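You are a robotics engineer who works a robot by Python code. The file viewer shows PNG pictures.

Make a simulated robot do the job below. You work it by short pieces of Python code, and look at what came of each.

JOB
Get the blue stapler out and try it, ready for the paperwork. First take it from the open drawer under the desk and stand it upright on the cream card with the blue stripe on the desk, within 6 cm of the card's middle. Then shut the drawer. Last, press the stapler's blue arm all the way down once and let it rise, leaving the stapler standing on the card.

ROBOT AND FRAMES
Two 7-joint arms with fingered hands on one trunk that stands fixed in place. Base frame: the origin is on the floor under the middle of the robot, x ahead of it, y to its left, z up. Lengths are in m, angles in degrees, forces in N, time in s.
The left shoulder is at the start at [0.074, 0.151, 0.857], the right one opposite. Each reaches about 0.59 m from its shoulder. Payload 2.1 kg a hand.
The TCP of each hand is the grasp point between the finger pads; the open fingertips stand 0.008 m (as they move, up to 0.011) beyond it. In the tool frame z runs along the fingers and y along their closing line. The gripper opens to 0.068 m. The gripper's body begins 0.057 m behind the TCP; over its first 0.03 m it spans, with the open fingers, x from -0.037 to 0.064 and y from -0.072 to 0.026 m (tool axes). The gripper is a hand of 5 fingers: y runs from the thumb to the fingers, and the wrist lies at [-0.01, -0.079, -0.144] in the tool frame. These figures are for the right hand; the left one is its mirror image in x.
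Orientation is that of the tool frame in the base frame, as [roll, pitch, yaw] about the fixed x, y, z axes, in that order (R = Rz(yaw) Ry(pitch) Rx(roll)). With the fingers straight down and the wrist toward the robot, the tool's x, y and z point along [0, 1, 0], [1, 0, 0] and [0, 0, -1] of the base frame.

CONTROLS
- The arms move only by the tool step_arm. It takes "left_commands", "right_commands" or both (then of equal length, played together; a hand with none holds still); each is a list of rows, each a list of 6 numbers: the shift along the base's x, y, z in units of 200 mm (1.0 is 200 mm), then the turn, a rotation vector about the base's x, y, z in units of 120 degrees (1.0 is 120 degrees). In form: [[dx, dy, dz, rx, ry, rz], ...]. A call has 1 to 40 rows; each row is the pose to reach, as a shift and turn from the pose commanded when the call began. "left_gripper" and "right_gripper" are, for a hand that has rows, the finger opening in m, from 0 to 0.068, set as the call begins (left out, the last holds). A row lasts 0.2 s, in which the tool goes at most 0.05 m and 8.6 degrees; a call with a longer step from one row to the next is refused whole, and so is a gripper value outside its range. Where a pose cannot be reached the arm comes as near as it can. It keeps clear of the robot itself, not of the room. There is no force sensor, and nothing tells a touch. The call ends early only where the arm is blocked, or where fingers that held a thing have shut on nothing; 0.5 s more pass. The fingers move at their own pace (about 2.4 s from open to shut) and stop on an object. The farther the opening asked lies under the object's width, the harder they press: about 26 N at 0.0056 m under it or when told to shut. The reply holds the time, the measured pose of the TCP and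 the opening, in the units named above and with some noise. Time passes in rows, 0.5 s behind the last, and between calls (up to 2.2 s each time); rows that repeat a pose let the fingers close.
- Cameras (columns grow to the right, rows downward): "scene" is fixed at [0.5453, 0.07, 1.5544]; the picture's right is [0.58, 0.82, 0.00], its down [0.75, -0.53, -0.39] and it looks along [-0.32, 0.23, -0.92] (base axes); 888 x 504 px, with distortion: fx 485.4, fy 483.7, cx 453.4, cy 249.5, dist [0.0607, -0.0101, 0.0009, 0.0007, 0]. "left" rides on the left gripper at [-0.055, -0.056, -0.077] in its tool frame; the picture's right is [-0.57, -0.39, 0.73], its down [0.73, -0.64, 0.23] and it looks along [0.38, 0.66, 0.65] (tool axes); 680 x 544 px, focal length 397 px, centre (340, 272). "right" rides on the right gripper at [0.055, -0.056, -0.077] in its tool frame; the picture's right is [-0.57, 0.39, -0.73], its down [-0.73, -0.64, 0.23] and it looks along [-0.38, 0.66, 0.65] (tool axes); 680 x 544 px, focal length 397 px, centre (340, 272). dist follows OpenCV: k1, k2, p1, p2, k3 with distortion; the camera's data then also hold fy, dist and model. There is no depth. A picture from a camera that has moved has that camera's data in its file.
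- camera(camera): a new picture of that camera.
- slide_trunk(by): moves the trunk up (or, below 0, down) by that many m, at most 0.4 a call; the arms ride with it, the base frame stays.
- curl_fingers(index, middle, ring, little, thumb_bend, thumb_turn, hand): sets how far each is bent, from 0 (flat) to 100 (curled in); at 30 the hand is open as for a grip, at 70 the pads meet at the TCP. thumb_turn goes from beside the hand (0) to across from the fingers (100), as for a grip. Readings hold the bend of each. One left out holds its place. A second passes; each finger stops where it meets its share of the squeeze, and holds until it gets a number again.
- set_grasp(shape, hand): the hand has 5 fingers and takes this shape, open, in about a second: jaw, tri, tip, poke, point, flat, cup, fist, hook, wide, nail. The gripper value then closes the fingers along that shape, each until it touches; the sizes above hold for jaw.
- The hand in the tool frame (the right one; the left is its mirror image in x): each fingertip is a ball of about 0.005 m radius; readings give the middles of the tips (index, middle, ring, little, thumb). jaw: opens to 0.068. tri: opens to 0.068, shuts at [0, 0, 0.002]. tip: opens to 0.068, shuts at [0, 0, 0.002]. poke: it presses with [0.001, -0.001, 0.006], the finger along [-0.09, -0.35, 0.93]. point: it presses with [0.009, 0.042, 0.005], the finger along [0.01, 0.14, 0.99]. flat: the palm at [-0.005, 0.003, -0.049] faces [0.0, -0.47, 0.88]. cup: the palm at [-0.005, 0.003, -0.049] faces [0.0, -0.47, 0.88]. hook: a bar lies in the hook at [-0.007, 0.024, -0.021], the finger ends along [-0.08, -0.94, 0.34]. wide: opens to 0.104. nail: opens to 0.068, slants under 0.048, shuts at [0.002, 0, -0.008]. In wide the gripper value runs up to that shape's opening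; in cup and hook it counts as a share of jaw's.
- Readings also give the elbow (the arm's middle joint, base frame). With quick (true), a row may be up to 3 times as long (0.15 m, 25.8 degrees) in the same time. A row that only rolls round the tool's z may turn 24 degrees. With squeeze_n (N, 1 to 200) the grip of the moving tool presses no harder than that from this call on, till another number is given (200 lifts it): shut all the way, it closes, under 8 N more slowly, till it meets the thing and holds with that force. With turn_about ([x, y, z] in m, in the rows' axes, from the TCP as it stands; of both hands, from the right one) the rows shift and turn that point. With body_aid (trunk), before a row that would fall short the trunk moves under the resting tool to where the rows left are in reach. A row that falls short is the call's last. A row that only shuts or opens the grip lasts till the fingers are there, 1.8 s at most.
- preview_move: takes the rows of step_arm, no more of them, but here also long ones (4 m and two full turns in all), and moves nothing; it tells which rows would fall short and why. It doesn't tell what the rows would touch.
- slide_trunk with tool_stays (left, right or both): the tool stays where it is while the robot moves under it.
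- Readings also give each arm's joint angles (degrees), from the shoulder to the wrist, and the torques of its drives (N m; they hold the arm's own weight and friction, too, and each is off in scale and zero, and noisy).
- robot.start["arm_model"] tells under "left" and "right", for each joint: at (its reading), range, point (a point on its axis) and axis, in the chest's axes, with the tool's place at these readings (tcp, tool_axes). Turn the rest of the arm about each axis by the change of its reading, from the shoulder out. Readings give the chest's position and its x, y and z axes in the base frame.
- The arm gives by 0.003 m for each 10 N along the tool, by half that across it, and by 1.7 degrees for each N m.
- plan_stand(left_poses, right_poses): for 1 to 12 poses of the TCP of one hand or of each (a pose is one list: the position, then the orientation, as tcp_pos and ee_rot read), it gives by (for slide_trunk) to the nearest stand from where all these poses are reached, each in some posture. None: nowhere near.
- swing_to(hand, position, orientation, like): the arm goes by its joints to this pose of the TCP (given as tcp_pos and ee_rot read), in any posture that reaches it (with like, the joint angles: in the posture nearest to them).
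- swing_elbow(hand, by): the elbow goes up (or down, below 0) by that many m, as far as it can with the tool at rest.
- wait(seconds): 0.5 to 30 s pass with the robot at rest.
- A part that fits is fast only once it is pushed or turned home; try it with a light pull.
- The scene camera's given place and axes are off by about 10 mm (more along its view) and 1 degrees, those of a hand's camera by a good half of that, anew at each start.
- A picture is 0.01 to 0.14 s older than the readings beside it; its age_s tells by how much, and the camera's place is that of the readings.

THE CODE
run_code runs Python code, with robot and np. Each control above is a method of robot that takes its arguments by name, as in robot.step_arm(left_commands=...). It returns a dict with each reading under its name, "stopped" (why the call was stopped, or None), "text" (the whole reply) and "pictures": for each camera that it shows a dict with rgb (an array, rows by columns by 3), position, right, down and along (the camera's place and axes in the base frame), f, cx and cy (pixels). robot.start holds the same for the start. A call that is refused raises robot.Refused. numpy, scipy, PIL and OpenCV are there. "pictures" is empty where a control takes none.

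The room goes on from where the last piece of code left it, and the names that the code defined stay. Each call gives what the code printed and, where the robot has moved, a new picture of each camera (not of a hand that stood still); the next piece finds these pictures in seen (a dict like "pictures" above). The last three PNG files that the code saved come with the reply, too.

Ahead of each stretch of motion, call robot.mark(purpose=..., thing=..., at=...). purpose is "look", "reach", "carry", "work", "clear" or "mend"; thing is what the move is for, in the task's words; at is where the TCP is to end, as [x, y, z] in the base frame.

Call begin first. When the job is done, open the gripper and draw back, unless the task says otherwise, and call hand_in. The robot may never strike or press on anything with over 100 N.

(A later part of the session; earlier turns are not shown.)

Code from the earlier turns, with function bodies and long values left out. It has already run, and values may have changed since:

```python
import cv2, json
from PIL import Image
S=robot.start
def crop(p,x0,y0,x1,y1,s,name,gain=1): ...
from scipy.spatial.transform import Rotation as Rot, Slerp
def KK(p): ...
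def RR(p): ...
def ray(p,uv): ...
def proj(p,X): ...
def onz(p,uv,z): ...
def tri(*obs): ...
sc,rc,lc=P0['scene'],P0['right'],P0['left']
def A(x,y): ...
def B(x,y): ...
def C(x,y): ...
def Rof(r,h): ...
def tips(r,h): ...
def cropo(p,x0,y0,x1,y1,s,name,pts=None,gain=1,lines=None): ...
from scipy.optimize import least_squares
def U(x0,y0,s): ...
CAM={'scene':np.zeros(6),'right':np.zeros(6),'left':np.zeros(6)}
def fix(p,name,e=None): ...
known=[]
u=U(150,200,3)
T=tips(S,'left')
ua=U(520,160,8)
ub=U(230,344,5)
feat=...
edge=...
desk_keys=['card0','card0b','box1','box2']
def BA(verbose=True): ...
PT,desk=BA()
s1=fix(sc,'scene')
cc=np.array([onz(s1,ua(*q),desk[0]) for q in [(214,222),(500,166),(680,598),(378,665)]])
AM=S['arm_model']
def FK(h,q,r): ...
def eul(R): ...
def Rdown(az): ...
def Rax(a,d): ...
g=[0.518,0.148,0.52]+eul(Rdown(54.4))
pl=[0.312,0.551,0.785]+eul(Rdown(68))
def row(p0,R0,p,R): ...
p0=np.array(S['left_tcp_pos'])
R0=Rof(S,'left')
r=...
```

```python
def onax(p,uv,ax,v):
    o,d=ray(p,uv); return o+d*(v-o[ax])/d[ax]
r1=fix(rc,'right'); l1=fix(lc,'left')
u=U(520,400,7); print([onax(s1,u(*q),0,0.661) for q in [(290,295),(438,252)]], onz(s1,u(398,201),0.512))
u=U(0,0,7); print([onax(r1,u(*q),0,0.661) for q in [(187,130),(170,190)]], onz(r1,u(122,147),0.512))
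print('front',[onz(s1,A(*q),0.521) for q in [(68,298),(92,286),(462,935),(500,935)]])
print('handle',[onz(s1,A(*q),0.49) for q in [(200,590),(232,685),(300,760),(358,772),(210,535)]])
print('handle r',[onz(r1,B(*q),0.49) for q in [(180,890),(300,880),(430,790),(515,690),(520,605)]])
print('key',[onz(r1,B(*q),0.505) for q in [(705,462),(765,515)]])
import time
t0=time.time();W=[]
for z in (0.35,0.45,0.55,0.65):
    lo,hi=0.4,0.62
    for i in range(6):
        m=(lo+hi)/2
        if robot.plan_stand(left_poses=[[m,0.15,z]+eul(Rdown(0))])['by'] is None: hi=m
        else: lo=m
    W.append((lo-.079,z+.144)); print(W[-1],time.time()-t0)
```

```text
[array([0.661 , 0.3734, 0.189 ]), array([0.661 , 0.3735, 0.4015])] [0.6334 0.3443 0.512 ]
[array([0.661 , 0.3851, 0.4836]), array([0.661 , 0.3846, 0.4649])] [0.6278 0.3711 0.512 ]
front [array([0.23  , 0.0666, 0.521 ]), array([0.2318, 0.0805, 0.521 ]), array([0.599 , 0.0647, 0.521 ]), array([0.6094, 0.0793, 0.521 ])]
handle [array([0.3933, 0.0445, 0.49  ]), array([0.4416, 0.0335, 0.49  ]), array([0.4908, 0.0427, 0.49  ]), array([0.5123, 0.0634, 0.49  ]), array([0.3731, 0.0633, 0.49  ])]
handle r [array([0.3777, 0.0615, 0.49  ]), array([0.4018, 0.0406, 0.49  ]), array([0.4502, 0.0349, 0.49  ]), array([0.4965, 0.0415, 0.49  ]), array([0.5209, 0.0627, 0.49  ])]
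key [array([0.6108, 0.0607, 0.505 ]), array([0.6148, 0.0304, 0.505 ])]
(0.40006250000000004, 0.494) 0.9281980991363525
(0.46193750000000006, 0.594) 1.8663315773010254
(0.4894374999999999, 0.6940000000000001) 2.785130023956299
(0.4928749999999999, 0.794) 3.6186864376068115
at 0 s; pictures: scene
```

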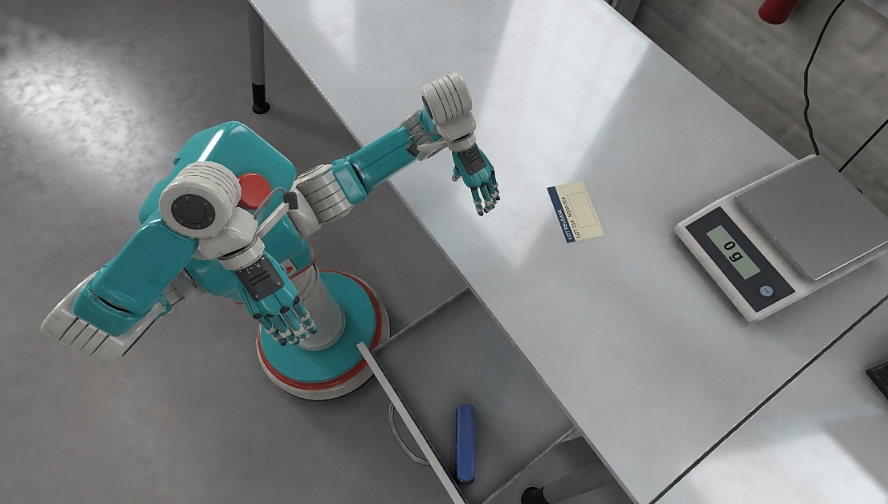

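```python
LIM=np.array(AM['left']['range'])
def IK(p,R,q0,r=None,h='left',w=1e-4,extra=None):
    r=r or S
    def f(q):
        P,Rq,pts=FK(h,q,r)
        e=[(P+np.array([.004,.002,-.001])-p)*10,Rot.from_matrix(Rq@R.T).as_rotvec(),w*(q-q0)]
        if extra: e.append(extra(q,pts))
        return np.concatenate(e)
    o=least_squares(f,np.clip(q0,LIM[:,0]+.1,LIM[:,1]-.1),bounds=(LIM[:,0],LIM[:,1]))
    return o.x,np.linalg.norm(o.fun[:6])
def deskd(P):
    P=np.atleast_2d(P); dy=np.maximum(0.29-P[:,1],0); dz=np.maximum(np.maximum(P[:,2]-.74,.70-P[:,2]),0)
    return np.hypot(dy,dz)
def armclear(q,r=None):
    P,R,pts=FK('left',q,r or S)
    L=np.vstack([np.linspace(pts[1],pts[3],8),np.linspace(pts[3],pts[5],8),np.linspace(pts[5],pts[6],3)])
    return deskd(L).min()
qs=np.array(S['left_joint angles'])
Rg=Rdown(54.4)@Rax([0,1,0],-20); G=np.array([0.516,0.150,0.52])
for j3 in (-90,-45,0,45,90):
    q,e=IK(G,Rg,np.array([70,10,j3,30,0,-30,0.]),extra=lambda q,pts:[.01*(q[2]-j3)]); print(j3,q.round(0),round(e,4),FK('left',q,S)[2][3],armclear(q))
from scipy.interpolate import CubicSpline, PchipInterpolator
from scipy.spatial.transform import RotationSpline
def path(keys,n,ease=(True,True)):
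    Ps=np.array([k[0] for k in keys],float); Rs=Rot.from_matrix([k[1] for k in keys])
    d=np.maximum(np.linalg.norm(np.diff(Ps,axis=0),axis=1),(Rs[1:]*Rs[:-1].inv()).magnitude()*.33)
    s=np.concatenate([[0],np.cumsum(d)]); s/=s[-1]
    t=(np.arange(n)+.5)/n; v=np.ones(n)
    if ease[0]: v=np.minimum(v,np.sin(np.clip(t/.25,0,1)*np.pi/2))
    if ease[1]: v=np.minimum(v,np.sin(np.clip((1-t)/.3,0,1)*np.pi/2))
    uu=np.clip(np.cumsum(v)/v.sum(),0,1)
    P=PchipInterpolator(s,Ps)(uu); R=Slerp(s,Rs)(uu).as_matrix()
    return list(zip(P,R))
def rows_of(p0,R0,poses):
    rows=[row(p0,R0,p,R) for p,R in poses]
    Ps=np.array([p0]+[p for p,R in poses]); Rs=Rot.from_matrix([R0]+[R for p,R in poses])
    print('rows',len(rows),'max step',np.linalg.norm(np.diff(Ps,axis=0),axis=1).max().round(4),np.degrees((Rs[1:]*Rs[:-1].inv()).magnitude().max()).round(1))
    return rows
def RL(az,lean=0,tl=0): return Rdown(az)@Rax([0,1,0],-lean)@Rax([1,0,0],tl)
for keys in ([(p0,R0),([.40,.24,.86],RL(15,8)),([.49,.17,.76],RL(35,15)),(G+[0,0,.1],Rg),(G,Rg)],
             [(p0,R0),([.34,.22,.86],RL(0,0,-15)),([.46,.16,.76],RL(25,15,-10)),(G+[0,0,.1],Rg),(G,Rg)],
             [(p0,R0),([.30,.22,.80],RL(0,0,0)),([.44,.16,.72],RL(25,15,0)),(G+[0,0,.1],Rg),(G,Rg)]):
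    print(robot.preview_move(left_commands=rows_of(p0,R0,path(keys,20)))['text'])
```

```text
-90 [ 74.  19. -90.  50.  26. -54. 121.] 0.0001 [0.258  0.1989 0.7474] 0.09140065733460477
-45 [ 57.  13. -45.  50.  -1. -58.  99.] 0.0001 [0.2335 0.1806 0.709 ] 0.10940848826230362
0 [ 49.  -5.   0.  50. -31. -52.  75.] 0.0001 [0.2198 0.1308 0.6937] 0.15260364205577545
45 [ 57. -22.  45.  50. -60. -38.  55.] 0.0002 [0.228  0.0837 0.7152] 0.17598498068354354
90 [  75.  -23.   90.   39. -102.  -26.   59.] 0.0909 [0.2572 0.0884 0.753 ] 0.175789132641638
rows 20 max step 0.0407 5.2
left hand would fall short: row 14, 15, 16, 17, 18, 19, 20 (row 14: joint 1, 2 at its end (1 is at the shoulder); short by 0.01 m and 1.0 degrees; another posture of the arm reaches the last pose; with body_aid the robot looks for a place from which the rows are in reach)
left fingertips at the last pose, as now bent (base frame): [[0.541, 0.178, 0.52], [0.533, 0.184, 0.516], [0.524, 0.191, 0.515], [0.511, 0.197, 0.524], [0.493, 0.118, 0.52]]
rows 20 max step 0.0408 6.5
left hand would fall short: row 14, 15, 16, 17, 18, 19, 20 (row 14: joint 1, 2 at its end (1 is at the shoulder); short by 0.008 m and 1.0 degrees; another posture of the arm reaches the last pose; with body_aid the robot looks for a place from which the rows are in reach)
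left fingertips at the last pose, as now bent (base frame): [[0.541, 0.178, 0.52], [0.533, 0.184, 0.516], [0.524, 0.191, 0.515], [0.511, 0.197, 0.524], [0.493, 0.118, 0.52]]
rows 20 max step 0.0417 6.6
left hand would fall short: row 14, 15, 16, 17, 18, 19, 20 (row 14: joint 1, 2 at its end (1 is at the shoulder); short by 0.007 m and 1.0 degrees; another posture of the arm reaches the last pose; with body_aid the robot looks for a place from which the rows are in reach)
left fingertips at the last pose, as now bent (base frame): [[0.541, 0.178, 0.52], [0.533, 0.184, 0.516], [0.524, 0.191, 0.515], [0.511, 0.197, 0.524], [0.493, 0.118, 0.52]]
at 0 s; pictures: scene
```

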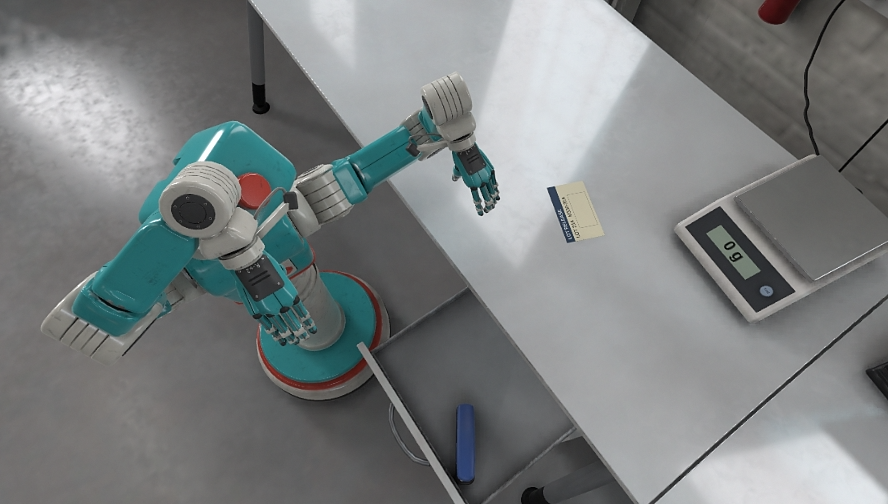

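```python
for P,R in (([.44,.24,.86],RL(25,10)),([.48,.20,.82],RL(35,15)),([.49,.18,.76],RL(45,20)),([.50,.16,.68],RL(54,20))):
    for j3 in (-130,-110,-90,-70,-45):
        q,e=IK(np.array(P),R,np.array([110,30,j3,60,50,-80,90.]),extra=lambda q,pts:[.01*(q[2]-j3)])
        Q=np.linspace(qs,q,21); TP=np.array([FK('left',a,S)[0] for a in Q])
        dev=np.linalg.norm(np.cross(TP-TP[0],(TP[-1]-TP[0])/np.linalg.norm(TP[-1]-TP[0])),axis=1).max()
        print(P,j3,q.round(0),round(e,3),'elb',FK('left',q,S)[2][3].round(3),'clear',round(min(armclear(a) for a in Q),3),'tcpclear',deskd(TP).min().round(3),'dev',dev.round(3),TP[10].round(2))
```

```text
[0.44, 0.24, 0.86] -130 [ 160.   55. -130.   94.   93.  -69.   62.] 0.0 elb [0.167 0.317 0.965] clear 0.07 tcpclear 0.098 dev 0.08 [0.37 0.22 0.83]
[0.44, 0.24, 0.86] -110 [ 146.   59. -110.   94.   85.  -78.   62.] 0.0 elb [0.178 0.325 0.939] clear 0.073 tcpclear 0.097 dev 0.05 [0.36 0.26 0.83]
[0.44, 0.24, 0.86] -90 [132.  60. -90.  94.  78. -86.  61.] 0.0 elb [0.189 0.328 0.917] clear 0.073 tcpclear 0.093 dev 0.04 [0.35 0.28 0.83]
[0.44, 0.24, 0.86] -70 [117.  59. -70.  94.  71. -94.  59.] 0.0 elb [0.201 0.325 0.895] clear 0.068 tcpclear 0.088 dev 0.049 [0.34 0.3  0.83]
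[0.44, 0.24, 0.86] -45 [ 101.   53.  -45.   94.   60. -105.   54.] 0.0 elb [0.22  0.314 0.865] clear 0.055 tcpclear 0.076 dev 0.067 [0.32 0.33 0.82]
[0.48, 0.2, 0.82] -130 [ 149.   44. -130.   92.   86.  -62.   85.] 0.0 elb [0.206 0.288 0.964] clear 0.053 tcpclear 0.078 dev 0.092 [0.39 0.21 0.81]
[0.48, 0.2, 0.82] -110 [ 136.   49. -110.   92.   77.  -72.   84.] 0.0 elb [0.215 0.3   0.934] clear 0.057 tcpclear 0.073 dev 0.053 [0.38 0.25 0.81]
[0.48, 0.2, 0.82] -90 [122.  51. -90.  92.  69. -82.  81.] 0.0 elb [0.223 0.304 0.905] clear 0.056 tcpclear 0.064 dev 0.054 [0.37 0.28 0.8 ]
[0.48, 0.2, 0.82] -70 [108.  49. -70.  92.  60. -90.  77.] 0.0 elb [0.233 0.3   0.877] clear 0.049 tcpclear 0.053 dev 0.068 [0.35 0.3  0.8 ]
[0.48, 0.2, 0.82] -45 [  93.   42.  -45.   92.   47. -102.   68.] 0.0 elb [0.247 0.284 0.839] clear 0.032 tcpclear 0.034 dev 0.094 [0.33 0.34 0.78]
[0.49, 0.18, 0.76] -130 [ 138.   41. -130.   97.   71.  -60.  113.] 0.0 elb [0.229 0.279 0.942] clear 0.045 tcpclear 0.059 dev 0.084 [0.39 0.2  0.78]
[0.49, 0.18, 0.76] -110 [ 125.   47. -110.   97.   63.  -71.  108.] 0.0 elb [0.233 0.293 0.908] clear 0.048 tcpclear 0.049 dev 0.045 [0.38 0.25 0.78]
[0.49, 0.18, 0.76] -90 [111.  48. -90.  97.  56. -80. 102.] 0.0 elb [0.236 0.297 0.875] clear 0.046 tcpclear 0.036 dev 0.058 [0.37 0.28 0.77]
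[0.49, 0.18, 0.76] -70 [ 96.  47. -70.  97.  48. -88.  96.] 0.0 elb [0.24  0.293 0.843] clear 0.038 tcpclear 0.02 dev 0.075 [0.36 0.31 0.77]
[0.49, 0.18, 0.76] -45 [ 80.  39. -45.  97.  35. -98.  84.] 0.0 elb [0.246 0.274 0.799] clear 0.016 tcpclear 0.0 dev 0.105 [0.34 0.34 0.75]
[0.5, 0.16, 0.68] -130 [ 123.   31. -130.   90.   60.  -61.  133.] 0.0 elb [0.265 0.248 0.903] clear 0.024 tcpclear 0.021 dev 0.089 [0.4  0.2  0.72]
[0.5, 0.16, 0.68] -110 [ 110.   37. -110.   90.   51.  -72.  126.] 0.0 elb [0.261 0.264 0.867] clear 0.026 tcpclear 0.009 dev 0.06 [0.39 0.25 0.72]
[0.5, 0.16, 0.68] -90 [ 97.  39. -90.  90.  43. -80. 117.] 0.0 elb [0.257 0.269 0.832] clear 0.022 tcpclear 0.0 dev 0.077 [0.37 0.29 0.72]
[0.5, 0.16, 0.68] -70 [ 83.  37. -70.  90.  33. -87. 108.] 0.0 elb [0.252 0.264 0.797] clear 0.011 tcpclear 0.0 dev 0.1 [0.35 0.32 0.72]
[0.5, 0.16, 0.68] -45 [ 68.  29. -45.  90.  17. -94.  93.] 0.0 elb [0.244 0.241 0.752] clear 0.0 tcpclear 0.0 dev 0.136 [0.33 0.36 0.7 ]
at 0 s; pictures: none, as the robot has not moved
```

```python
P=np.array([.45,.25,.88]);R=RL(28,12)
q,e=IK(P,R,np.array([110,30,-110,60,50,-80,90.]),extra=lambda q,pts:[.01*(q[2]+110)])
print(q,e,min(armclear(a) for a in np.linspace(qs,q,21)))
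def show(r,h='left'):
    print('stopped:',r['stopped'],'t',r['t'])
    for k in ('tcp_pos','ee_rot','opening','bend','joint angles','joint torques','elbow'): print(' ',k,r[h+'_'+k])
    print('  chest',r['chest position'],r['chest axes'][0])
robot.mark(purpose='reach',thing='blue stapler',at=G.tolist())
r=robot.swing_to(hand='left',position=P.tolist(),orientation=eul(R),like=q.tolist())
show(r); cmdP,cmdR=P,R; R1=r
```

```text
[ 147.5881   56.1618 -109.9963   86.3547   87.2027  -78.7319   60.0335] 3.971713124975239e-05 0.07005696022702779
stopped: None t 5.4
  tcp_pos [0.4496, 0.2511, 0.8792]
  ee_rot [-179.7, 12.0, 118.0]
  opening 0.0676
  bend [30.0, 30.0, 30.0, 30.0, 30.0, 97.0]
  joint angles [143.8, 57.2, -103.8, 86.8, 84.7, -81.3, 59.9]
  joint torques [4.76, -1.62, 2.59, -0.2, -0.11, 0.14, 0.02]
  elbow [0.1857, 0.3199, 0.943]
  chest [0.0601, 0.0017, 0.8612] [0.9684, -0.0004, -0.2495]
at 5 s; pictures: scene, left
```

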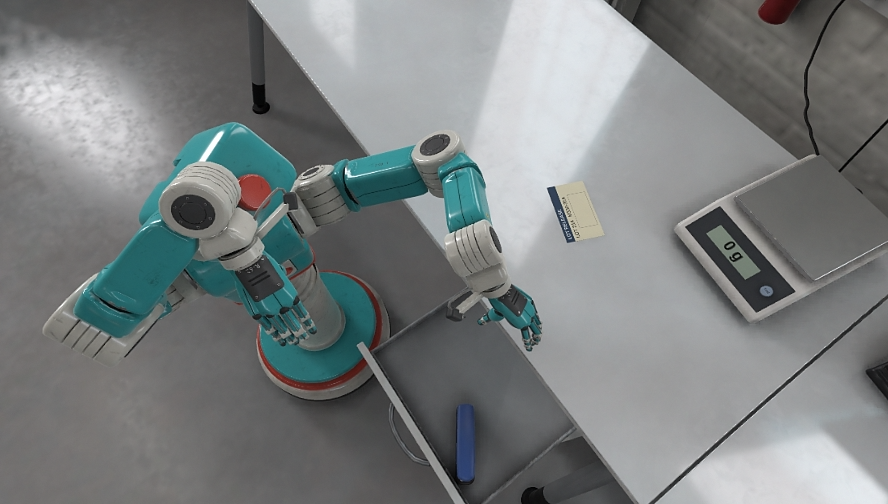

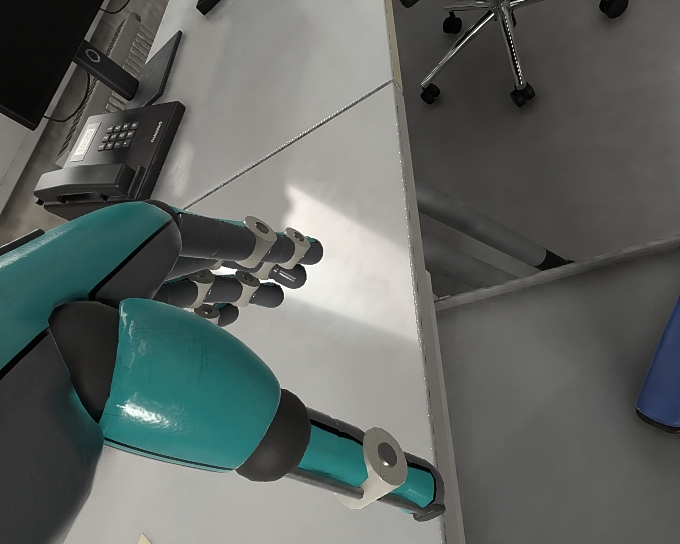

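```python
P1=dict(seen)
def go(keys,n,ease=(True,True),dry=False,check=True,**kw):
    global cmdP,cmdR,last
    poses=path([(cmdP,cmdR)]+keys,n,ease); rows=rows_of(cmdP,cmdR,poses)
    if check or dry:
        pv=robot.preview_move(left_commands=rows); print(pv['text'])
        if dry or 'fall short' in pv['text']: return None
    r=robot.step_arm(left_commands=rows,**kw); show(r); last=r
    if r['stopped'] is None: cmdP,cmdR=np.array(poses[-1][0]),poses[-1][1]
    else: print(r['text']); cmdP,cmdR=np.array(r['left_tcp_pos']),Rof(r,'left')
    return r
keys=[([.505,.175,.80],RL(40,17)),([.52,.145,.70],RL(50,20)),([.516,.150,.60],Rg)]
go(keys+[(G,Rg)],16,dry=True)
r=go(keys,12)
```

```text
rows 16 max step 0.033 3.4
every row is in reach
left fingertips at the last pose, as now bent (base frame): [[0.542, 0.178, 0.519], [0.534, 0.185, 0.515], [0.525, 0.192, 0.514], [0.513, 0.198, 0.523], [0.494, 0.118, 0.519]]
rows 12 max step 0.0356 3.6
every row is in reach
left fingertips at the last pose, as now bent (base frame): [[0.542, 0.178, 0.599], [0.534, 0.185, 0.595], [0.525, 0.192, 0.594], [0.513, 0.198, 0.603], [0.494, 0.118, 0.599]]
stopped: None t 8.6
  tcp_pos [0.515, 0.15, 0.5986]
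  ee_rot [-179.6, 20.0, 144.2]
  opening 0.0676
  bend [30.0, 30.0, 30.0, 30.0, 30.0, 97.0]
  joint angles [100.5, 27.1, -118.4, 74.2, 47.1, -59.3, 133.0]
  joint torques [6.78, 0.38, 2.16, -0.29, -0.15, -0.03, 0.0]
  elbow [0.2753, 0.2299, 0.8315]
  chest [0.0604, 0.0012, 0.8603] [0.9682, -0.0002, -0.2501]
at 9 s; pictures: scene, left
```

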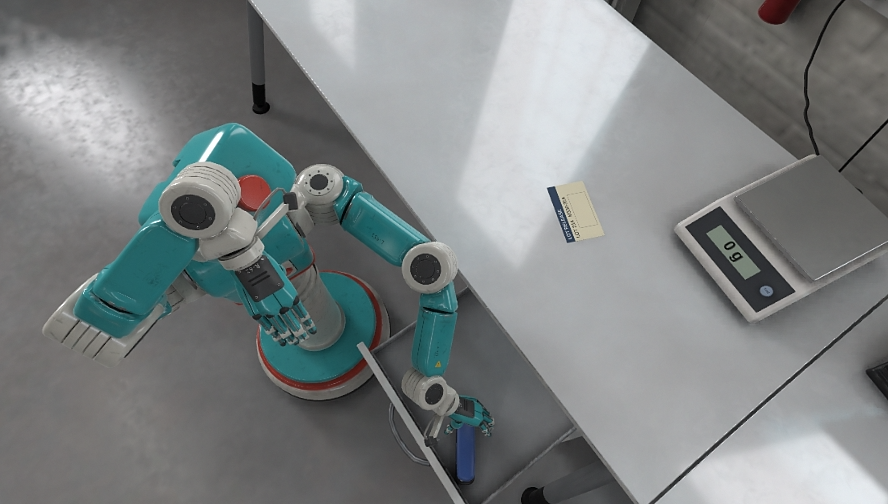

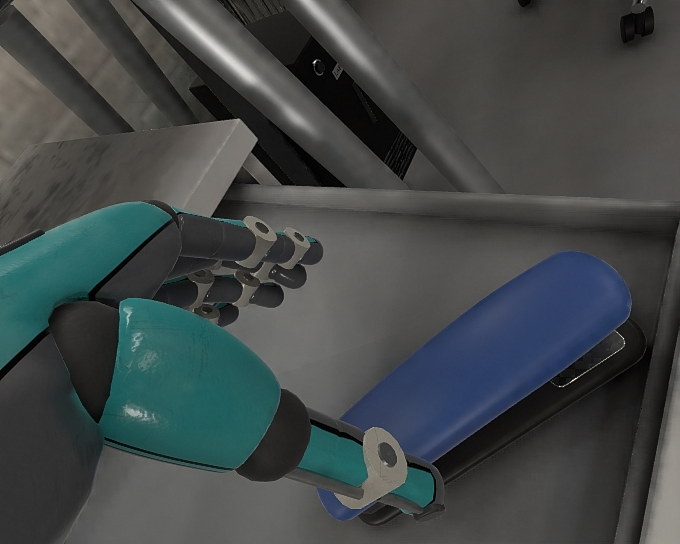

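```python
P2=dict(seen); R2=last
crop(P2['left'],300,190,680,544,3,'a.png',1.7)
crop(P2['left'],170,100,310,220,7,'b.png',1.5)
a=cropo(fix(P2['scene'],'scene'),420,380,510,490,7,None,tips(R2,'left'),1.3)
b=cropo(fix(P1['scene'],'scene'),470,270,560,380,7,None,tips(R1,'left'),1.3)
Image.fromarray(np.hstack([a,b])).save('c.png')
print({k:proj(fix(P2['left'],'left'),PT[k]) for k in ('rear','front','wcorner','fcorner')})
```

```text
{'rear': array([[316.3904, 481.4801]]), 'front': array([[591.8243, 269.1536]]), 'wcorner': array([[675.8295, 204.8638]]), 'fcorner': array([[713.7347, 131.661 ]])}
at 9 s; pictures: a.png, b.png, c.png
```

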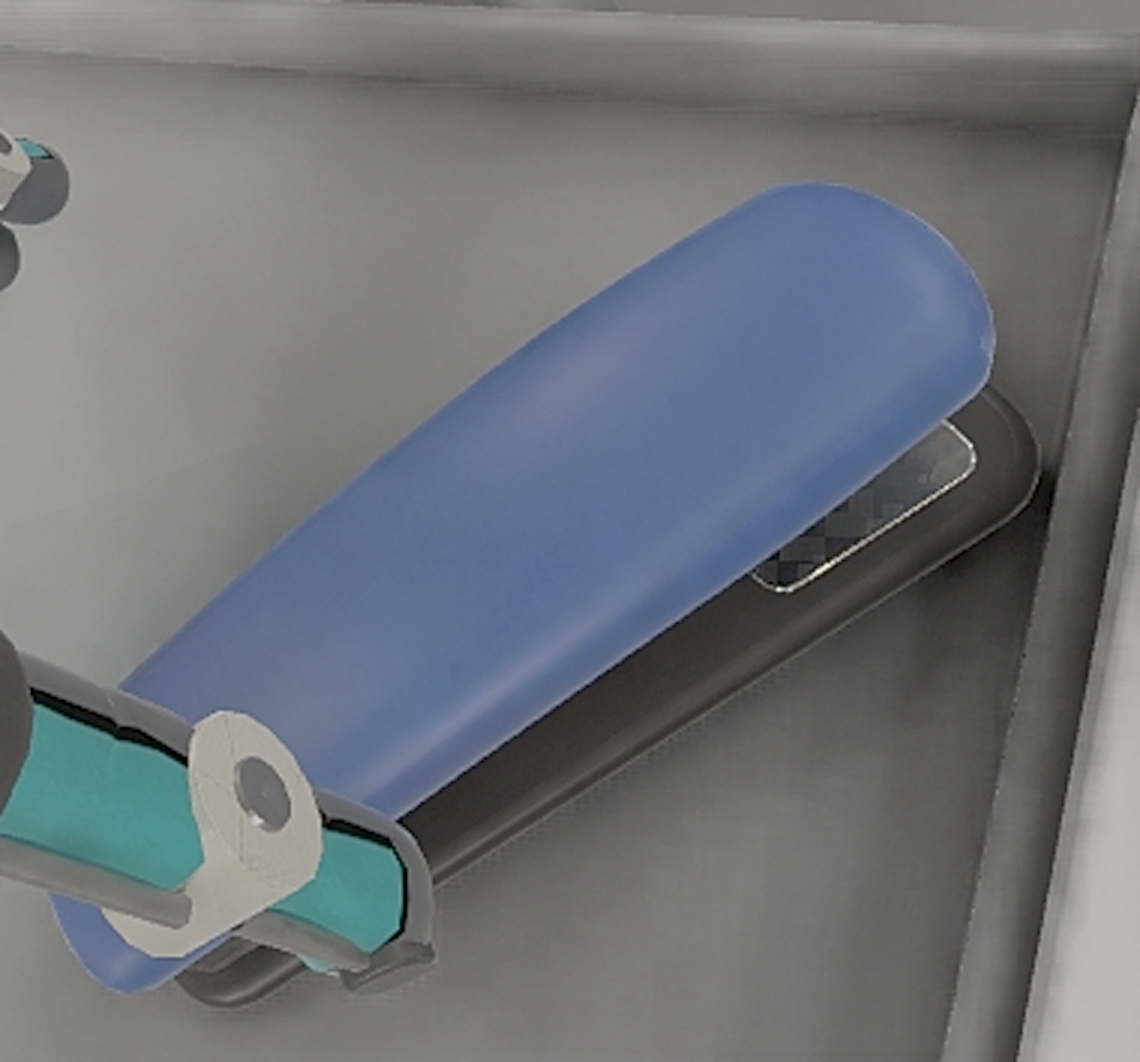

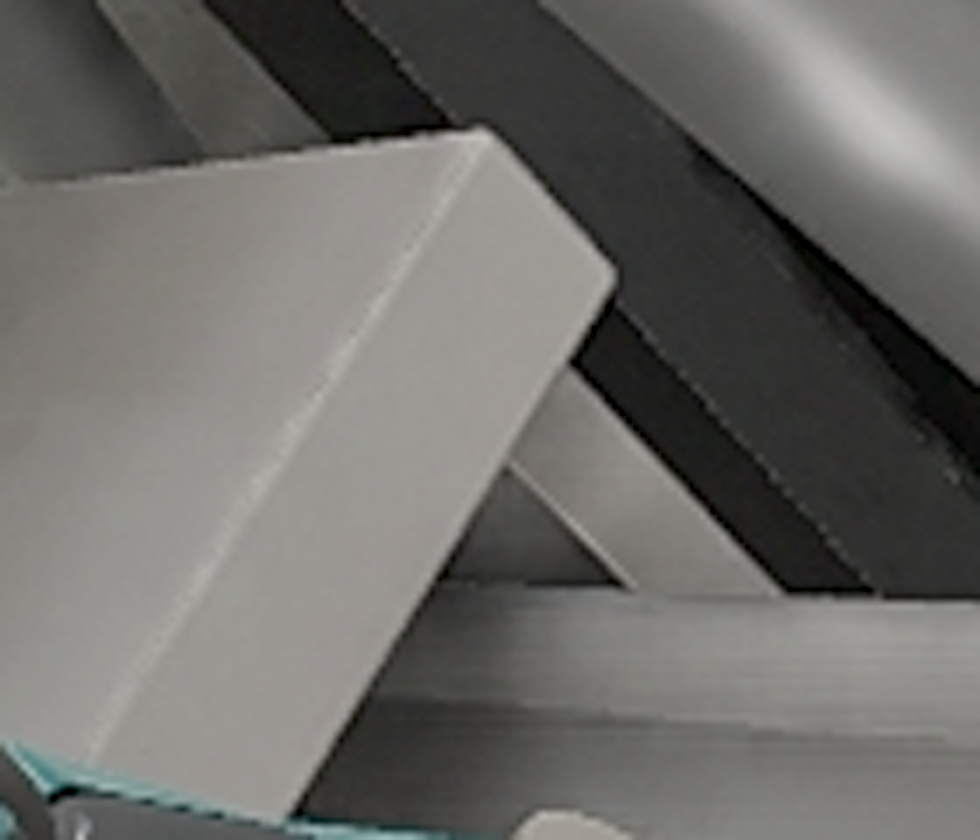

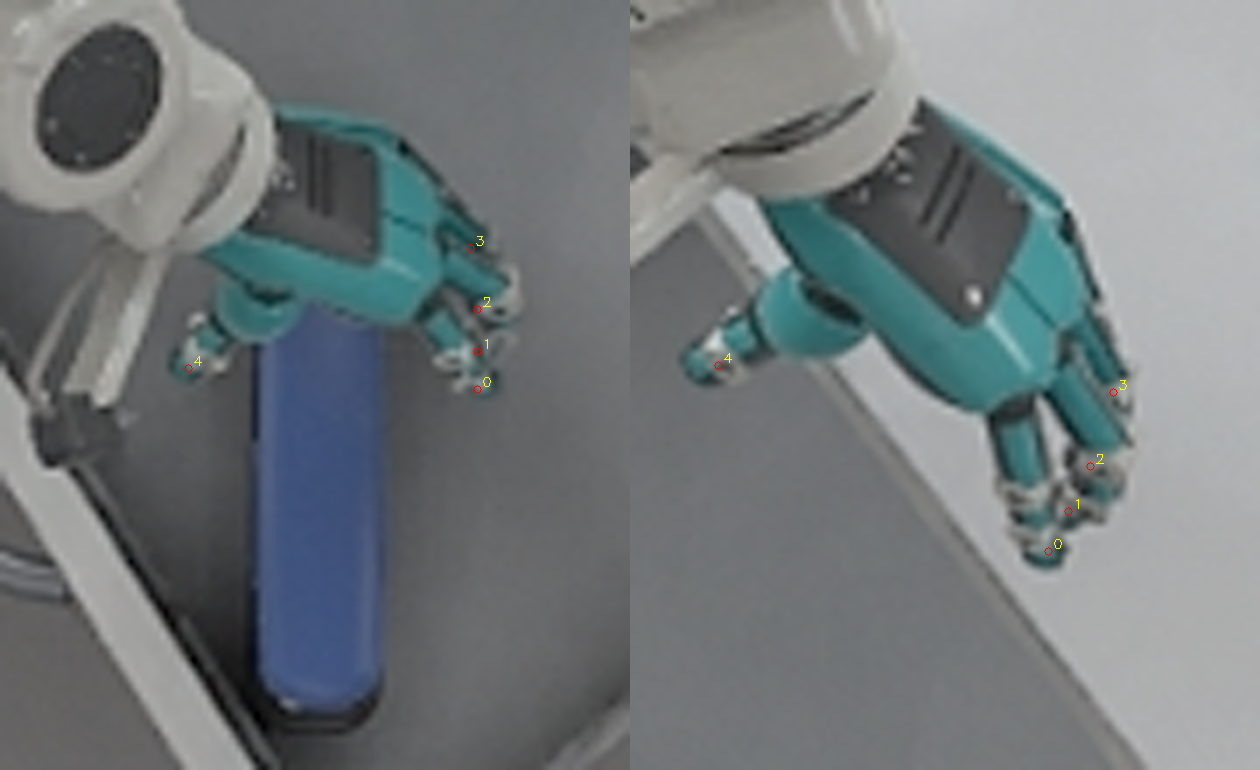

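```python
L1,L2=P1['left'],P2['left']
u=U(420,380,7);T=tips(R2,'left'); known+= [('scene',sc,u(481,381),T[0],1.0),('scene',sc,u(187,365),T[4],1.0)]
u=U(470,270,7);T=tips(R1,'left'); known+= [('scene',sc,u(1045-630,548),T[0],1.0),('scene',sc,u(708-630,364),T[4],1.2)]
ur=U(0,0,7);ul=U(170,100,7)
feat['ptop']=[('right',rc,ur(362,10),.7),('left',L2,ul(485,127),.7)]
feat['pbot']=[('right',rc,ur(335,88),.7),('left',L2,ul(617,275),.7)]
feat['seam']=[('left',lc,(293,38),1),('left',L1,(393,81),1)]; desk_keys.append('seam')
feat['cast1']=[('left',lc,(409,93),2),('left',L1,(431,94),2),('right',rc,(237,97),2)]
feat['cast2']=[('left',L2,(637,24),2),('left',L1,(523,95),2),('right',rc,(305,143),2)]
feat['wcorner'].append(('left',L2,(680,203),3))
edge+=[('left',L1,(403,170)),('left',L1,(424,350)),('left',L1,(446,540))]
for k in ('cast1','cast2','seam','ptop'): print(k,tri(*[(fix(p,n),uv) for n,p,uv,s in feat[k]]))
print(tri((fix(lc,'left'),(409,93)),(fix(L1,'left'),(523,95))),tri((fix(rc,'right'),(237,97)),(fix(L1,'left'),(523,95))),tri((fix(rc,'right'),(305,143)),(fix(L2,'left'),(637,24))),tri((fix(rc,'right'),(237,97)),(fix(L2,'left'),(637,24))))
```

```text
cast1 (array([0.7615, 0.226 , 0.6139]), array([0.0805, 0.0844, 0.0824]))
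cast2 (array([0.6637, 0.1111, 0.6869]), array([0.0926, 0.0899, 0.0939]))
seam (array([0.7643, 0.2947, 0.7322]), array([0.0013, 0.0013]))
ptop (array([0.6614, 0.3631, 0.5534]), array([0.0012, 0.0012]))
(array([1.4297, 0.2118, 0.0182]), array([0.0036, 0.0036])) (array([1.3595, 0.2061, 0.0861]), array([0.0035, 0.0035])) (array([0.5272, 0.068 , 0.7679]), array([0.0801, 0.0801])) (array([1.4585, 0.2126, 0.0027]), array([0.0022, 0.0022]))
at 9 s; pictures: none, as the robot has not moved
```

```python
del feat['cast2']
feat['cast1']=[('left',lc,(409,93),2),('left',L1,(523,95),2),('right',rc,(237,97),2),('left',L2,(637,24),2)]
PT,desk=BA()
s1,r1,l1,l2=fix(sc,'scene'),fix(rc,'right'),fix(lc,'left'),fix(L2,'left')
def bluemask(p,s=4):
    im=cv2.resize(p['rgb'],None,fx=s,fy=s,interpolation=cv2.INTER_LINEAR).astype(float)
    return (im[...,2]-im[...,1]>16)&(im[...,2]-im[...,0]>20)
# scene: side edges
m=bluemask(sc); E=[]
for v in range(412,474,10):
    xs=np.where(m[v*4,440*4:490*4])[0]; a,b=440+(xs[0])/4-.5,440+(xs[-1]+1)/4-.5
    Pa,Pb=onz(s1,(a,v),.53),onz(s1,(b,v),.53); E.append((Pa+Pb)/2); print(v,(Pa+Pb)/2,np.linalg.norm(Pa-Pb).round(4))
E=np.array(E); ax=E[-1]-E[0]; ax/=np.linalg.norm(ax); print(np.degrees(np.arctan2(ax[1],ax[0])))
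ny=np.array([-ax[1],ax[0],0]); C0=(onz(s1,A(503,535),.527)+onz(s1,A(503,846),.54))/2; C0+=ny*((E.mean(0)-C0)@ny); C0[2]=0; print(C0,onz(s1,A(503,535),.527),onz(s1,A(503,846),.54))
views=[(s1,m),(r1,bluemask(rc)),(l1,bluemask(lc)),(l2,bluemask(L2))]
out=[]
for s in (-.03,-.01,.01,.05):
    yy,zz=np.meshgrid(np.linspace(-.03,.03,300),np.linspace(.57,.50,350))
    X=C0+s*ax+yy.reshape(-1,1)*ny+zz.reshape(-1,1)*np.array([0,0,1.])
    cnt=np.zeros(len(X))
    for p,mm in views:
        uv=((proj(p,X)+.5)*4).astype(int); uv[:,0]=uv[:,0].clip(0,mm.shape[1]-1); uv[:,1]=uv[:,1].clip(0,mm.shape[0]-1)
        cnt+=mm[uv[:,1],uv[:,0]]
    im=np.repeat((cnt.reshape(350,300)*60).astype(np.uint8)[...,None],3,2).copy()
    for k in range(0,350,50): cv2.line(im,(0,k),(300,k),(255,0,0),1); cv2.putText(im,'%.2f'%(.57-k/5000),(0,k+12),0,.4,(255,255,0))
    for k in range(0,300,50): cv2.line(im,(k,0),(k,350),(0,120,255),1)
    out.append(im)
Image.fromarray(np.hstack(out)).save('a.png')
u=U(300,190,3)
def side(p,uv,w):
    o,d=ray(p,uv); X=o+d*((C0-o)@ny+w)/(d@ny); return np.array([(X-C0)@ax,X[2]])
print('lower edge',[side(l2,u(*q),-.0165) for q in [(150,985),(400,818),(600,670),(750,570),(950,417)]])
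print('base edge',[side(l2,u(*q),-.019) for q in [(250,1000),(440,885),(700,715),(1000,528)]])
```

```text
cost 13.812664406272255 79
{'scene': array([ 0.0009, -0.0037, -0.0153,  0.0272,  0.0206, -0.0054]), 'right': array([-0.0049, -0.0021,  0.0008, -0.0122, -0.0023, -0.0021]), 'left': array([ 0.0012,  0.0031, -0.0012,  0.0112, -0.0033, -0.0082])}
desk [0.7403 0.2898 0.0008] [0.0017 0.0013 0.0036]
rear [0.4685 0.1829 0.5307] [0.0023 0.0018 0.0049] [0.4, 0.6, 0.3]
front [0.5785 0.1033 0.5485] [0.0033 0.0023 0.0059] [0.9, 0.8, 0.6]
fcorner [0.6581 0.0778 0.5288] [0.004  0.0018 0.0049] [0.0, 0.0]
hfar [0.5139 0.0623 0.5095] [0.0037 0.0025 0.0101] [0.3, 0.2]
hnear [0.3763 0.0619 0.505 ] [0.0028 0.0025 0.0127] [0.0, 0.0]
wcorner [0.6272 0.085  0.5197] [0.0034 0.0013 0.0048] [0.5, 0.1, 1.2]
card0 [0.3581 0.4905 0.7403] [0.001  0.0014 0.0017] [0.2, 0.2]
card0b [0.3646 0.5066 0.7404] [0.0011 0.0015 0.0017] [0.2, 0.3]
box1 [0.2765 0.5608 0.7404] [0.0011 0.0019 0.0018] [0.2, 0.2]
box2 [0.2905 0.5948 0.7403] [0.0012 0.002  0.0018] [0.1, 0.1]
ptop [0.6611 0.3597 0.5577] [0.0017 0.0028 0.002 ] [0.3, 0.2]
pbot [0.6613 0.3596 0.5347] [0.0017 0.0029 0.0023] [0.1, 0.1]
seam [0.7567 0.291  0.7402] [0.0031 0.0014 0.0018] [1.2, 1.0]
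cast1 [1.425  0.2063 0.037 ] [0.0271 0.0043 0.0224] [0.3, 0.6, 0.4, 0.2]
412 [0.4801 0.1734 0.53  ] 0.0346
422 [0.4957 0.1626 0.53  ] 0.0353
432 [0.5108 0.1516 0.53  ] 0.0359
442 [0.5257 0.1409 0.53  ] 0.0361
452 [0.5399 0.1299 0.53  ] 0.0368
462 [0.5542 0.1195 0.53  ] 0.0374
472 [0.5685 0.1096 0.53  ] 0.0352
-35.81548769954938
[0.5237 0.142  0.    ] [0.4668 0.1842 0.527 ] [0.5807 0.1001 0.54  ]
lower edge [array([-0.0627,  0.5253]), array([-0.0219,  0.5258]), array([0.0098, 0.5313]), array([0.0311, 0.5314]), array([0.0579, 0.5378])]
base edge [array([-0.0608,  0.4993]), array([-0.0285,  0.4947]), array([0.0164, 0.4951]), array([0.0646, 0.4909])]
at 9 s; pictures: a.png
```

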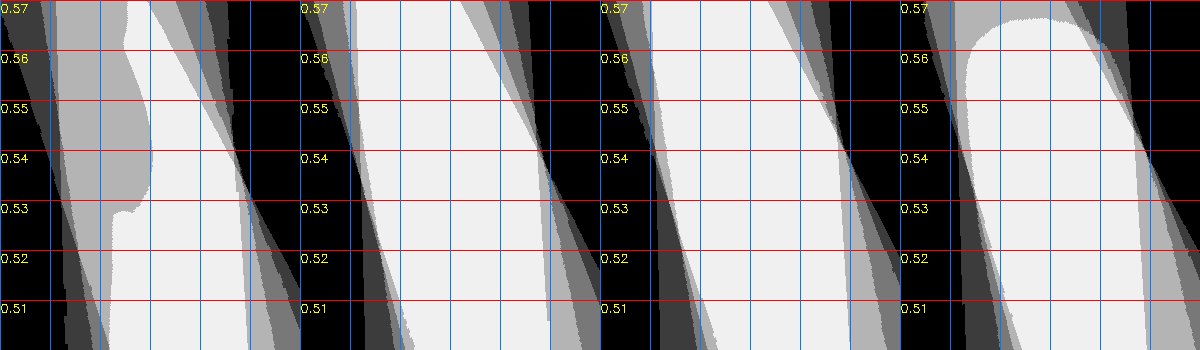

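```python
# support-function fit of a convex model to the blue outlines
def outline(p,box,excl=None):
    mm=bluemask(p).astype(np.uint8); M=np.zeros_like(mm); x0,y0,x1,y1=[4*b for b in box]; M[y0:y1,x0:x1]=mm[y0:y1,x0:x1]
    M=cv2.morphologyEx(M,cv2.MORPH_OPEN,np.ones((7,7),np.uint8))
    cs,_=cv2.findContours(M,cv2.RETR_EXTERNAL,cv2.CHAIN_APPROX_NONE)
    c=np.vstack([k[:,0] for k in cs if cv2.contourArea(k)>1500]); return (c+.5)/4-.5
OL=[(s1,outline(sc,(445,395,490,490))),(r1,outline(rc,(10,170,170,225))),(l1,outline(lc,(530,5,610,145))),(l2,outline(L2,(305,240,645,530)))]
def model(x):
    cx,cy,az,L,w,z0,sl,h0,h1,h2,rc_,rr=x
    a=np.array([np.cos(az),np.sin(az),0]); n=np.array([-a[1],a[0],0]); pts=[]
    ss=np.concatenate([-L/2+.006*(1-np.cos(np.linspace(0,np.pi/2,5))),np.linspace(-L/2+.01,L/2-.015,14),L/2-rc_*(1-np.cos(np.linspace(np.pi/2,0,7)))])
    for s in ss:
        ww=w; 
        if s>L/2-rc_: ww=w-rc_+np.sqrt(max(rc_**2-(s-L/2+rc_)**2,0))
        if s<-L/2+.006: ww=w-.006+np.sqrt(max(.006**2-(s+L/2-.006)**2,0))
        t=2*s/L; zb=z0+sl*s; h=h0+h1*t-h2*t*t
        for sg in(-1,1):
            pts.append((s,sg*ww,zb))
            for th in np.linspace(0,np.pi/2,5): pts.append((s*(1-2*rr*(1-np.cos(th))/L),sg*(ww-rr*(1-np.cos(th))),zb+h-rr+rr*np.sin(th)))
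    pts=np.array(pts); return np.array([cx,cy,0])+pts[:,:1]*a+pts[:,1:2]*n+pts[:,2:]*np.array([0,0,1.])
th=np.radians(np.arange(0,360,4)); D=np.array([np.cos(th),np.sin(th)])
x0=np.array([.5237,.142,np.radians(-35.8),.142,.0175,.528,.1,.02,0,.004,.01,.006])
def res(x):
    M=model(x); return np.concatenate([((proj(p,M)@D).max(0)-(o@D).max(0))/sg for (p,o),sg in zip(OL,(1,1,1,2))]+[(x-x0)/np.array([.02,.02,.2,.02,.01,.02,.2,.01,.01,.004,.003,.002])])
o=least_squares(res,x0,x_scale=.01); print(o.x,np.sqrt(np.mean(o.fun**2)),np.sqrt(np.diag(np.linalg.inv(o.jac.T@o.jac)))); XM=o.x
u=U(300,190,3)
print('anvil rear corner',tri((l2,u(780,590)),(r1,B(487,459)),(l1,C(613,243))))
print('anvil front corner',tri((l2,u(974,462)),(r1,B(560,459)),(l1,C(597,168))))
print('floor at far wall',[onax(l2,u(*q),0,.623) for q in [(10,55),(500,90),(1100,135)]])
```

```text
[ 0.5239  0.1415 -0.6205  0.1395  0.0158  0.5303  0.0669  0.0165  0.0055  0.0103  0.012   0.002 ] 0.975101931701686 [0.0002 0.0001 0.0018 0.0003 0.0002 0.0008 0.0107 0.0018 0.0008 0.0012 0.0007 0.0015]
anvil rear corner (array([0.5468, 0.1099, 0.5012]), array([0.002 , 0.0031, 0.0016]))
anvil front corner (array([0.5706, 0.0931, 0.5004]), array([0.0005, 0.0005, 0.0008]))
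floor at far wall [array([0.623 , 0.3133, 0.4964]), array([0.623 , 0.1776, 0.4999]), array([0.623 , 0.0872, 0.5016])]
at 9 s; pictures: none, as the robot has not moved
```

```python
G=np.array([.5225,.1425,.540]); Rg=RL(54.4,16)
robot.mark(purpose='reach',thing='blue stapler',at=G.tolist())
r=go([(G+[-.001,.001,.028],Rg),(G,Rg)],6,left_gripper=0.058)
print(r['left_fingertips'],tips(r,'left'))
```

```text
rows 6 max step 0.0126 1.5
every row is in reach
left fingertips at the last pose, as now bent (base frame): [[0.548, 0.171, 0.539], [0.54, 0.178, 0.535], [0.531, 0.184, 0.535], [0.519, 0.19, 0.545], [0.5, 0.111, 0.539]]
stopped: None t 10.6
  tcp_pos [0.5232, 0.1421, 0.5401]
  ee_rot [-179.8, 16.2, 144.4]
  opening 0.0608
  bend [36.0, 35.0, 36.0, 37.0, 34.0, 98.0]
  joint angles [88.3, 14.9, -117.3, 49.4, 49.1, -52.2, 125.7]
  joint torques [6.77, 0.56, 1.56, -0.29, -0.14, -0.01, 0.02]
  elbow [0.2794, 0.1861, 0.7848]
  chest [0.0604, 0.001, 0.8603] [0.9682, -0.0002, -0.2501]
[[-0.0044, 0.0331, 0.0032], [0.0069, 0.0342, 0.0025], [0.0178, 0.0335, -0.0002], [0.0284, 0.0329, -0.0096], [0.0003, -0.0349, 0.0023]] [[0.5466 0.166  0.5381]
 [0.5383 0.1733 0.5357]
 [0.5288 0.1793 0.5352]
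 [0.518  0.1863 0.5413]
 [0.5031 0.1135 0.5379]]
at 11 s; pictures: scene, left
```

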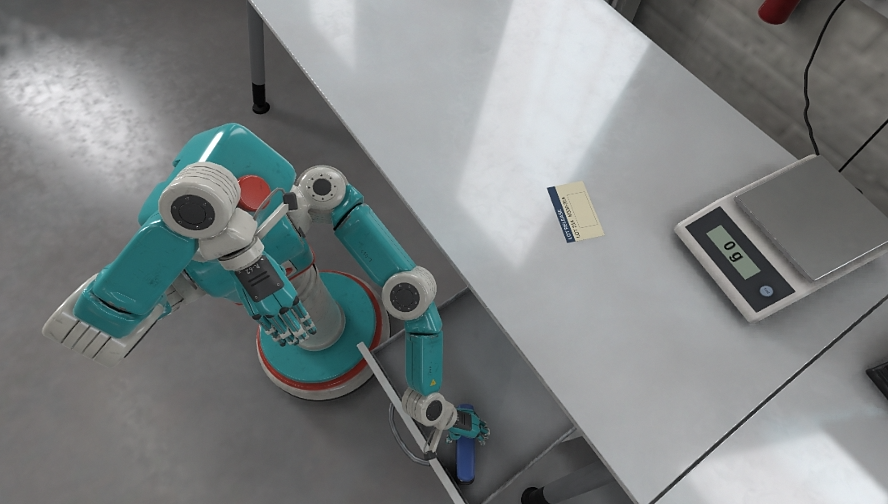

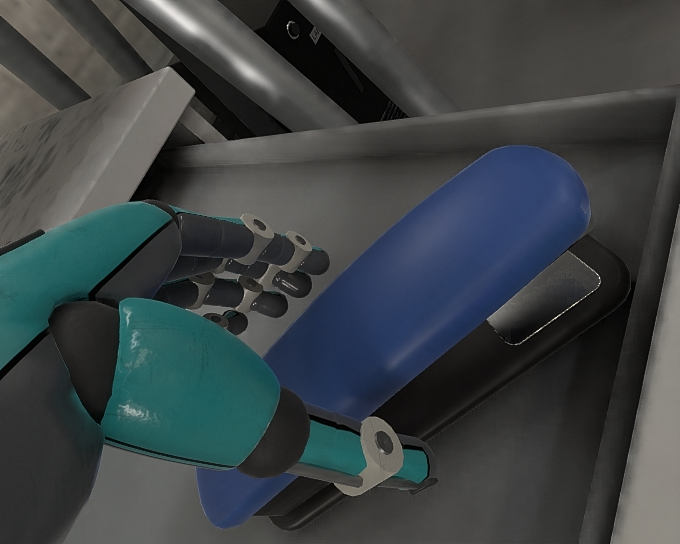

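```python
P3=dict(seen); R3=last; L3=P3['left']; l3=fix(L3,'left')
OL.append((l3,outline(L3,(190,135,600,535))))
def res(x):
    M=model(x); return np.concatenate([((proj(p,M)@D).max(0)-(o@D).max(0))/sg for (p,o),sg in zip(OL,(1,1,1,2,2.5))]+[(x-x0)/np.array([.02,.02,.2,.02,.01,.02,.2,.01,.01,.004,.003,.002])])
o=least_squares(res,XM,x_scale=.01); print(o.x,np.sqrt(np.mean(o.fun**2))); XM=o.x
def SP(s,w,z): return C0+s*ax+w*ny+np.array([0,0,z])
cropo(l3,180,80,680,544,2,'a.png',gain=1.8,lines=[[SP(-.06,-.0165,z),SP(.06,-.0165,z)] for z in(.52,.53,.54)]+[[SP(0,-.0165,.52),SP(0,-.0165,.55),SP(0,.0165,.55),SP(0,.0165,.52)]])
print('lower edge',[side(l3,q,-.0165) for q in [(240,523),(290,480),(380,408),(485,320),(570,245)]])
u=U(300,190,3)
print('anvil rear corner',tri((l2,u(780,590)),(l3,(511,344))),tri((l2,u(974,462)),(l3,(600,281))))
print('floor at far wall',[onax(l3,q,0,.623) for q in [(200,168),(430,152),(660,139)]])
```

```text
[ 0.5235  0.1415 -0.6211  0.139   0.0158  0.5334  0.0884  0.0165  0.0033  0.0075  0.0118  0.0079] 1.0910340875379423
lower edge [array([-0.0609,  0.5257]), array([-0.0374,  0.529 ]), array([-0.0027,  0.5316]), array([0.0326, 0.5359]), array([0.057 , 0.5403])]
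anvil rear corner (array([0.5425, 0.1096, 0.5113]), array([0.0001, 0.0001])) (array([0.5673, 0.0928, 0.5076]), array([0.0002, 0.0002]))
floor at far wall [array([0.623 , 0.3782, 0.4959]), array([0.623 , 0.1703, 0.4994]), array([0.623 , 0.0877, 0.4993])]
at 11 s; pictures: a.png
```

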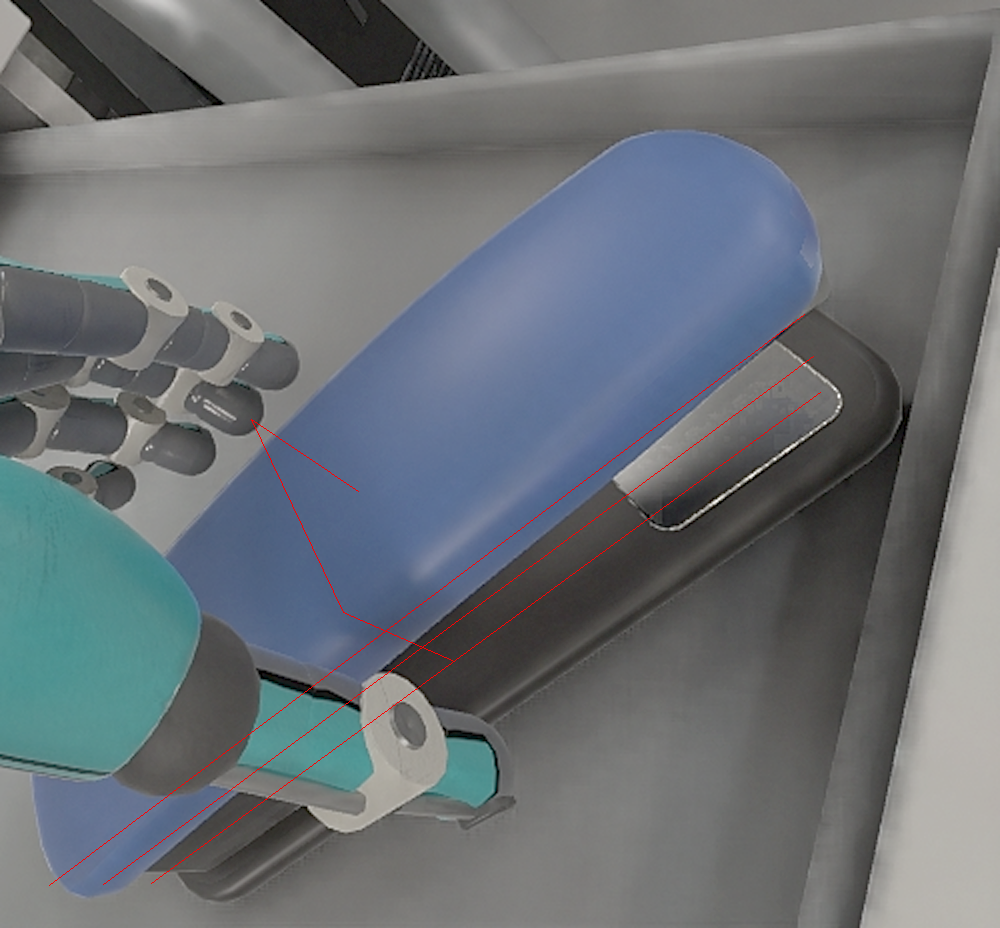

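```python
r=robot.step_arm(left_commands=[[0,0,0,0,0,0]],left_gripper=0.0,squeeze_n=22); show(r); last=r
print(r['left_fingertips']); T=tips(r,'left'); print(np.c_[(T-C0)@ax,(T-C0)@ny,T[:,2]]); print(r['text'])
```

```text
stopped: None t 12.9
  tcp_pos [0.5215, 0.1422, 0.5402]
  ee_rot [-179.8, 16.2, 144.4]
  opening 0.0233
  bend [56.0, 56.0, 56.0, 62.0, 53.0, 100.0]
  joint angles [88.5, 15.2, -117.3, 50.1, 48.9, -52.5, 126.0]
  joint torques [5.87, -0.08, 1.55, -0.32, -0.05, 0.01, 0.03]
  elbow [0.2801, 0.1849, 0.7873]
  chest [0.0604, 0.0012, 0.8603] [0.9682, -0.0002, -0.2501]
[[-0.0047, 0.0156, 0.002], [0.0085, 0.0163, 0.0011], [0.0183, 0.017, 0.0005], [0.0283, 0.0144, -0.0087], [0.0001, -0.0233, 0.0028]]
[[ 0.0032  0.0145  0.5395]
 [-0.0098  0.0152  0.5367]
 [-0.0193  0.0158  0.5346]
 [-0.0315  0.0132  0.5406]
 [-0.0011 -0.0244  0.5376]]
t: 12.9
left_tcp_pos: [0.5215, 0.1422, 0.5402]
left_ee_rot: [-179.8, 16.2, 144.4]
left_opening: 0.0233
left_shape: jaw
left_bend: [56.0, 56.0, 56.0, 62.0, 53.0, 100.0]
left_fingertips: [[-0.0047, 0.0156, 0.002], [0.0085, 0.0163, 0.0011], [0.0183, 0.017, 0.0005], [0.0283, 0.0144, -0.0087], [0.0001, -0.0233, 0.0028]]
left_joint angles: [88.5, 15.2, -117.3, 50.1, 48.9, -52.5, 126.0]
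left_joint torques: [5.87, -0.08, 1.55, -0.32, -0.05, 0.01, 0.03]
left_elbow: [0.2801, 0.1849, 0.7873]
right_tcp_pos: [0.298, 0.0292, 1.0165]
right_ee_rot: [-179.9, 0.2, 90.0]
right_opening: 0.0676
right_shape: jaw
right_bend: [30.0, 30.0, 30.0, 30.0, 30.0, 97.0]
right_fingertips: [[0.0038, 0.0377, 0.0018], [-0.007, 0.0397, 0.003], [-0.0185, 0.0387, 0.0004], [-0.0284, 0.037, -0.012], [0.0002, -0.0398, 0.0014]]
right_joint angles: [156.7, 3.6, -68.4, 68.7, -82.9, 116.2, -110.3]
right_joint torques: [3.26, 1.74, 1.29, -0.99, -0.15, -0.09, -0.01]
right_elbow: [0.2017, -0.139, 1.0389]
left joints allow a turn about the tool's z of: [90.0, -20.0]
trunk travel left (down, up): [-0.101, 0.803]
chest position: [0.0604, 0.0012, 0.8603]
chest axes: [[0.9682, -0.0002, -0.2501], [-0.0001, 1.0, -0.0009], [0.2501, 0.0009, 0.9682]]
at 13 s; pictures: scene, left
```

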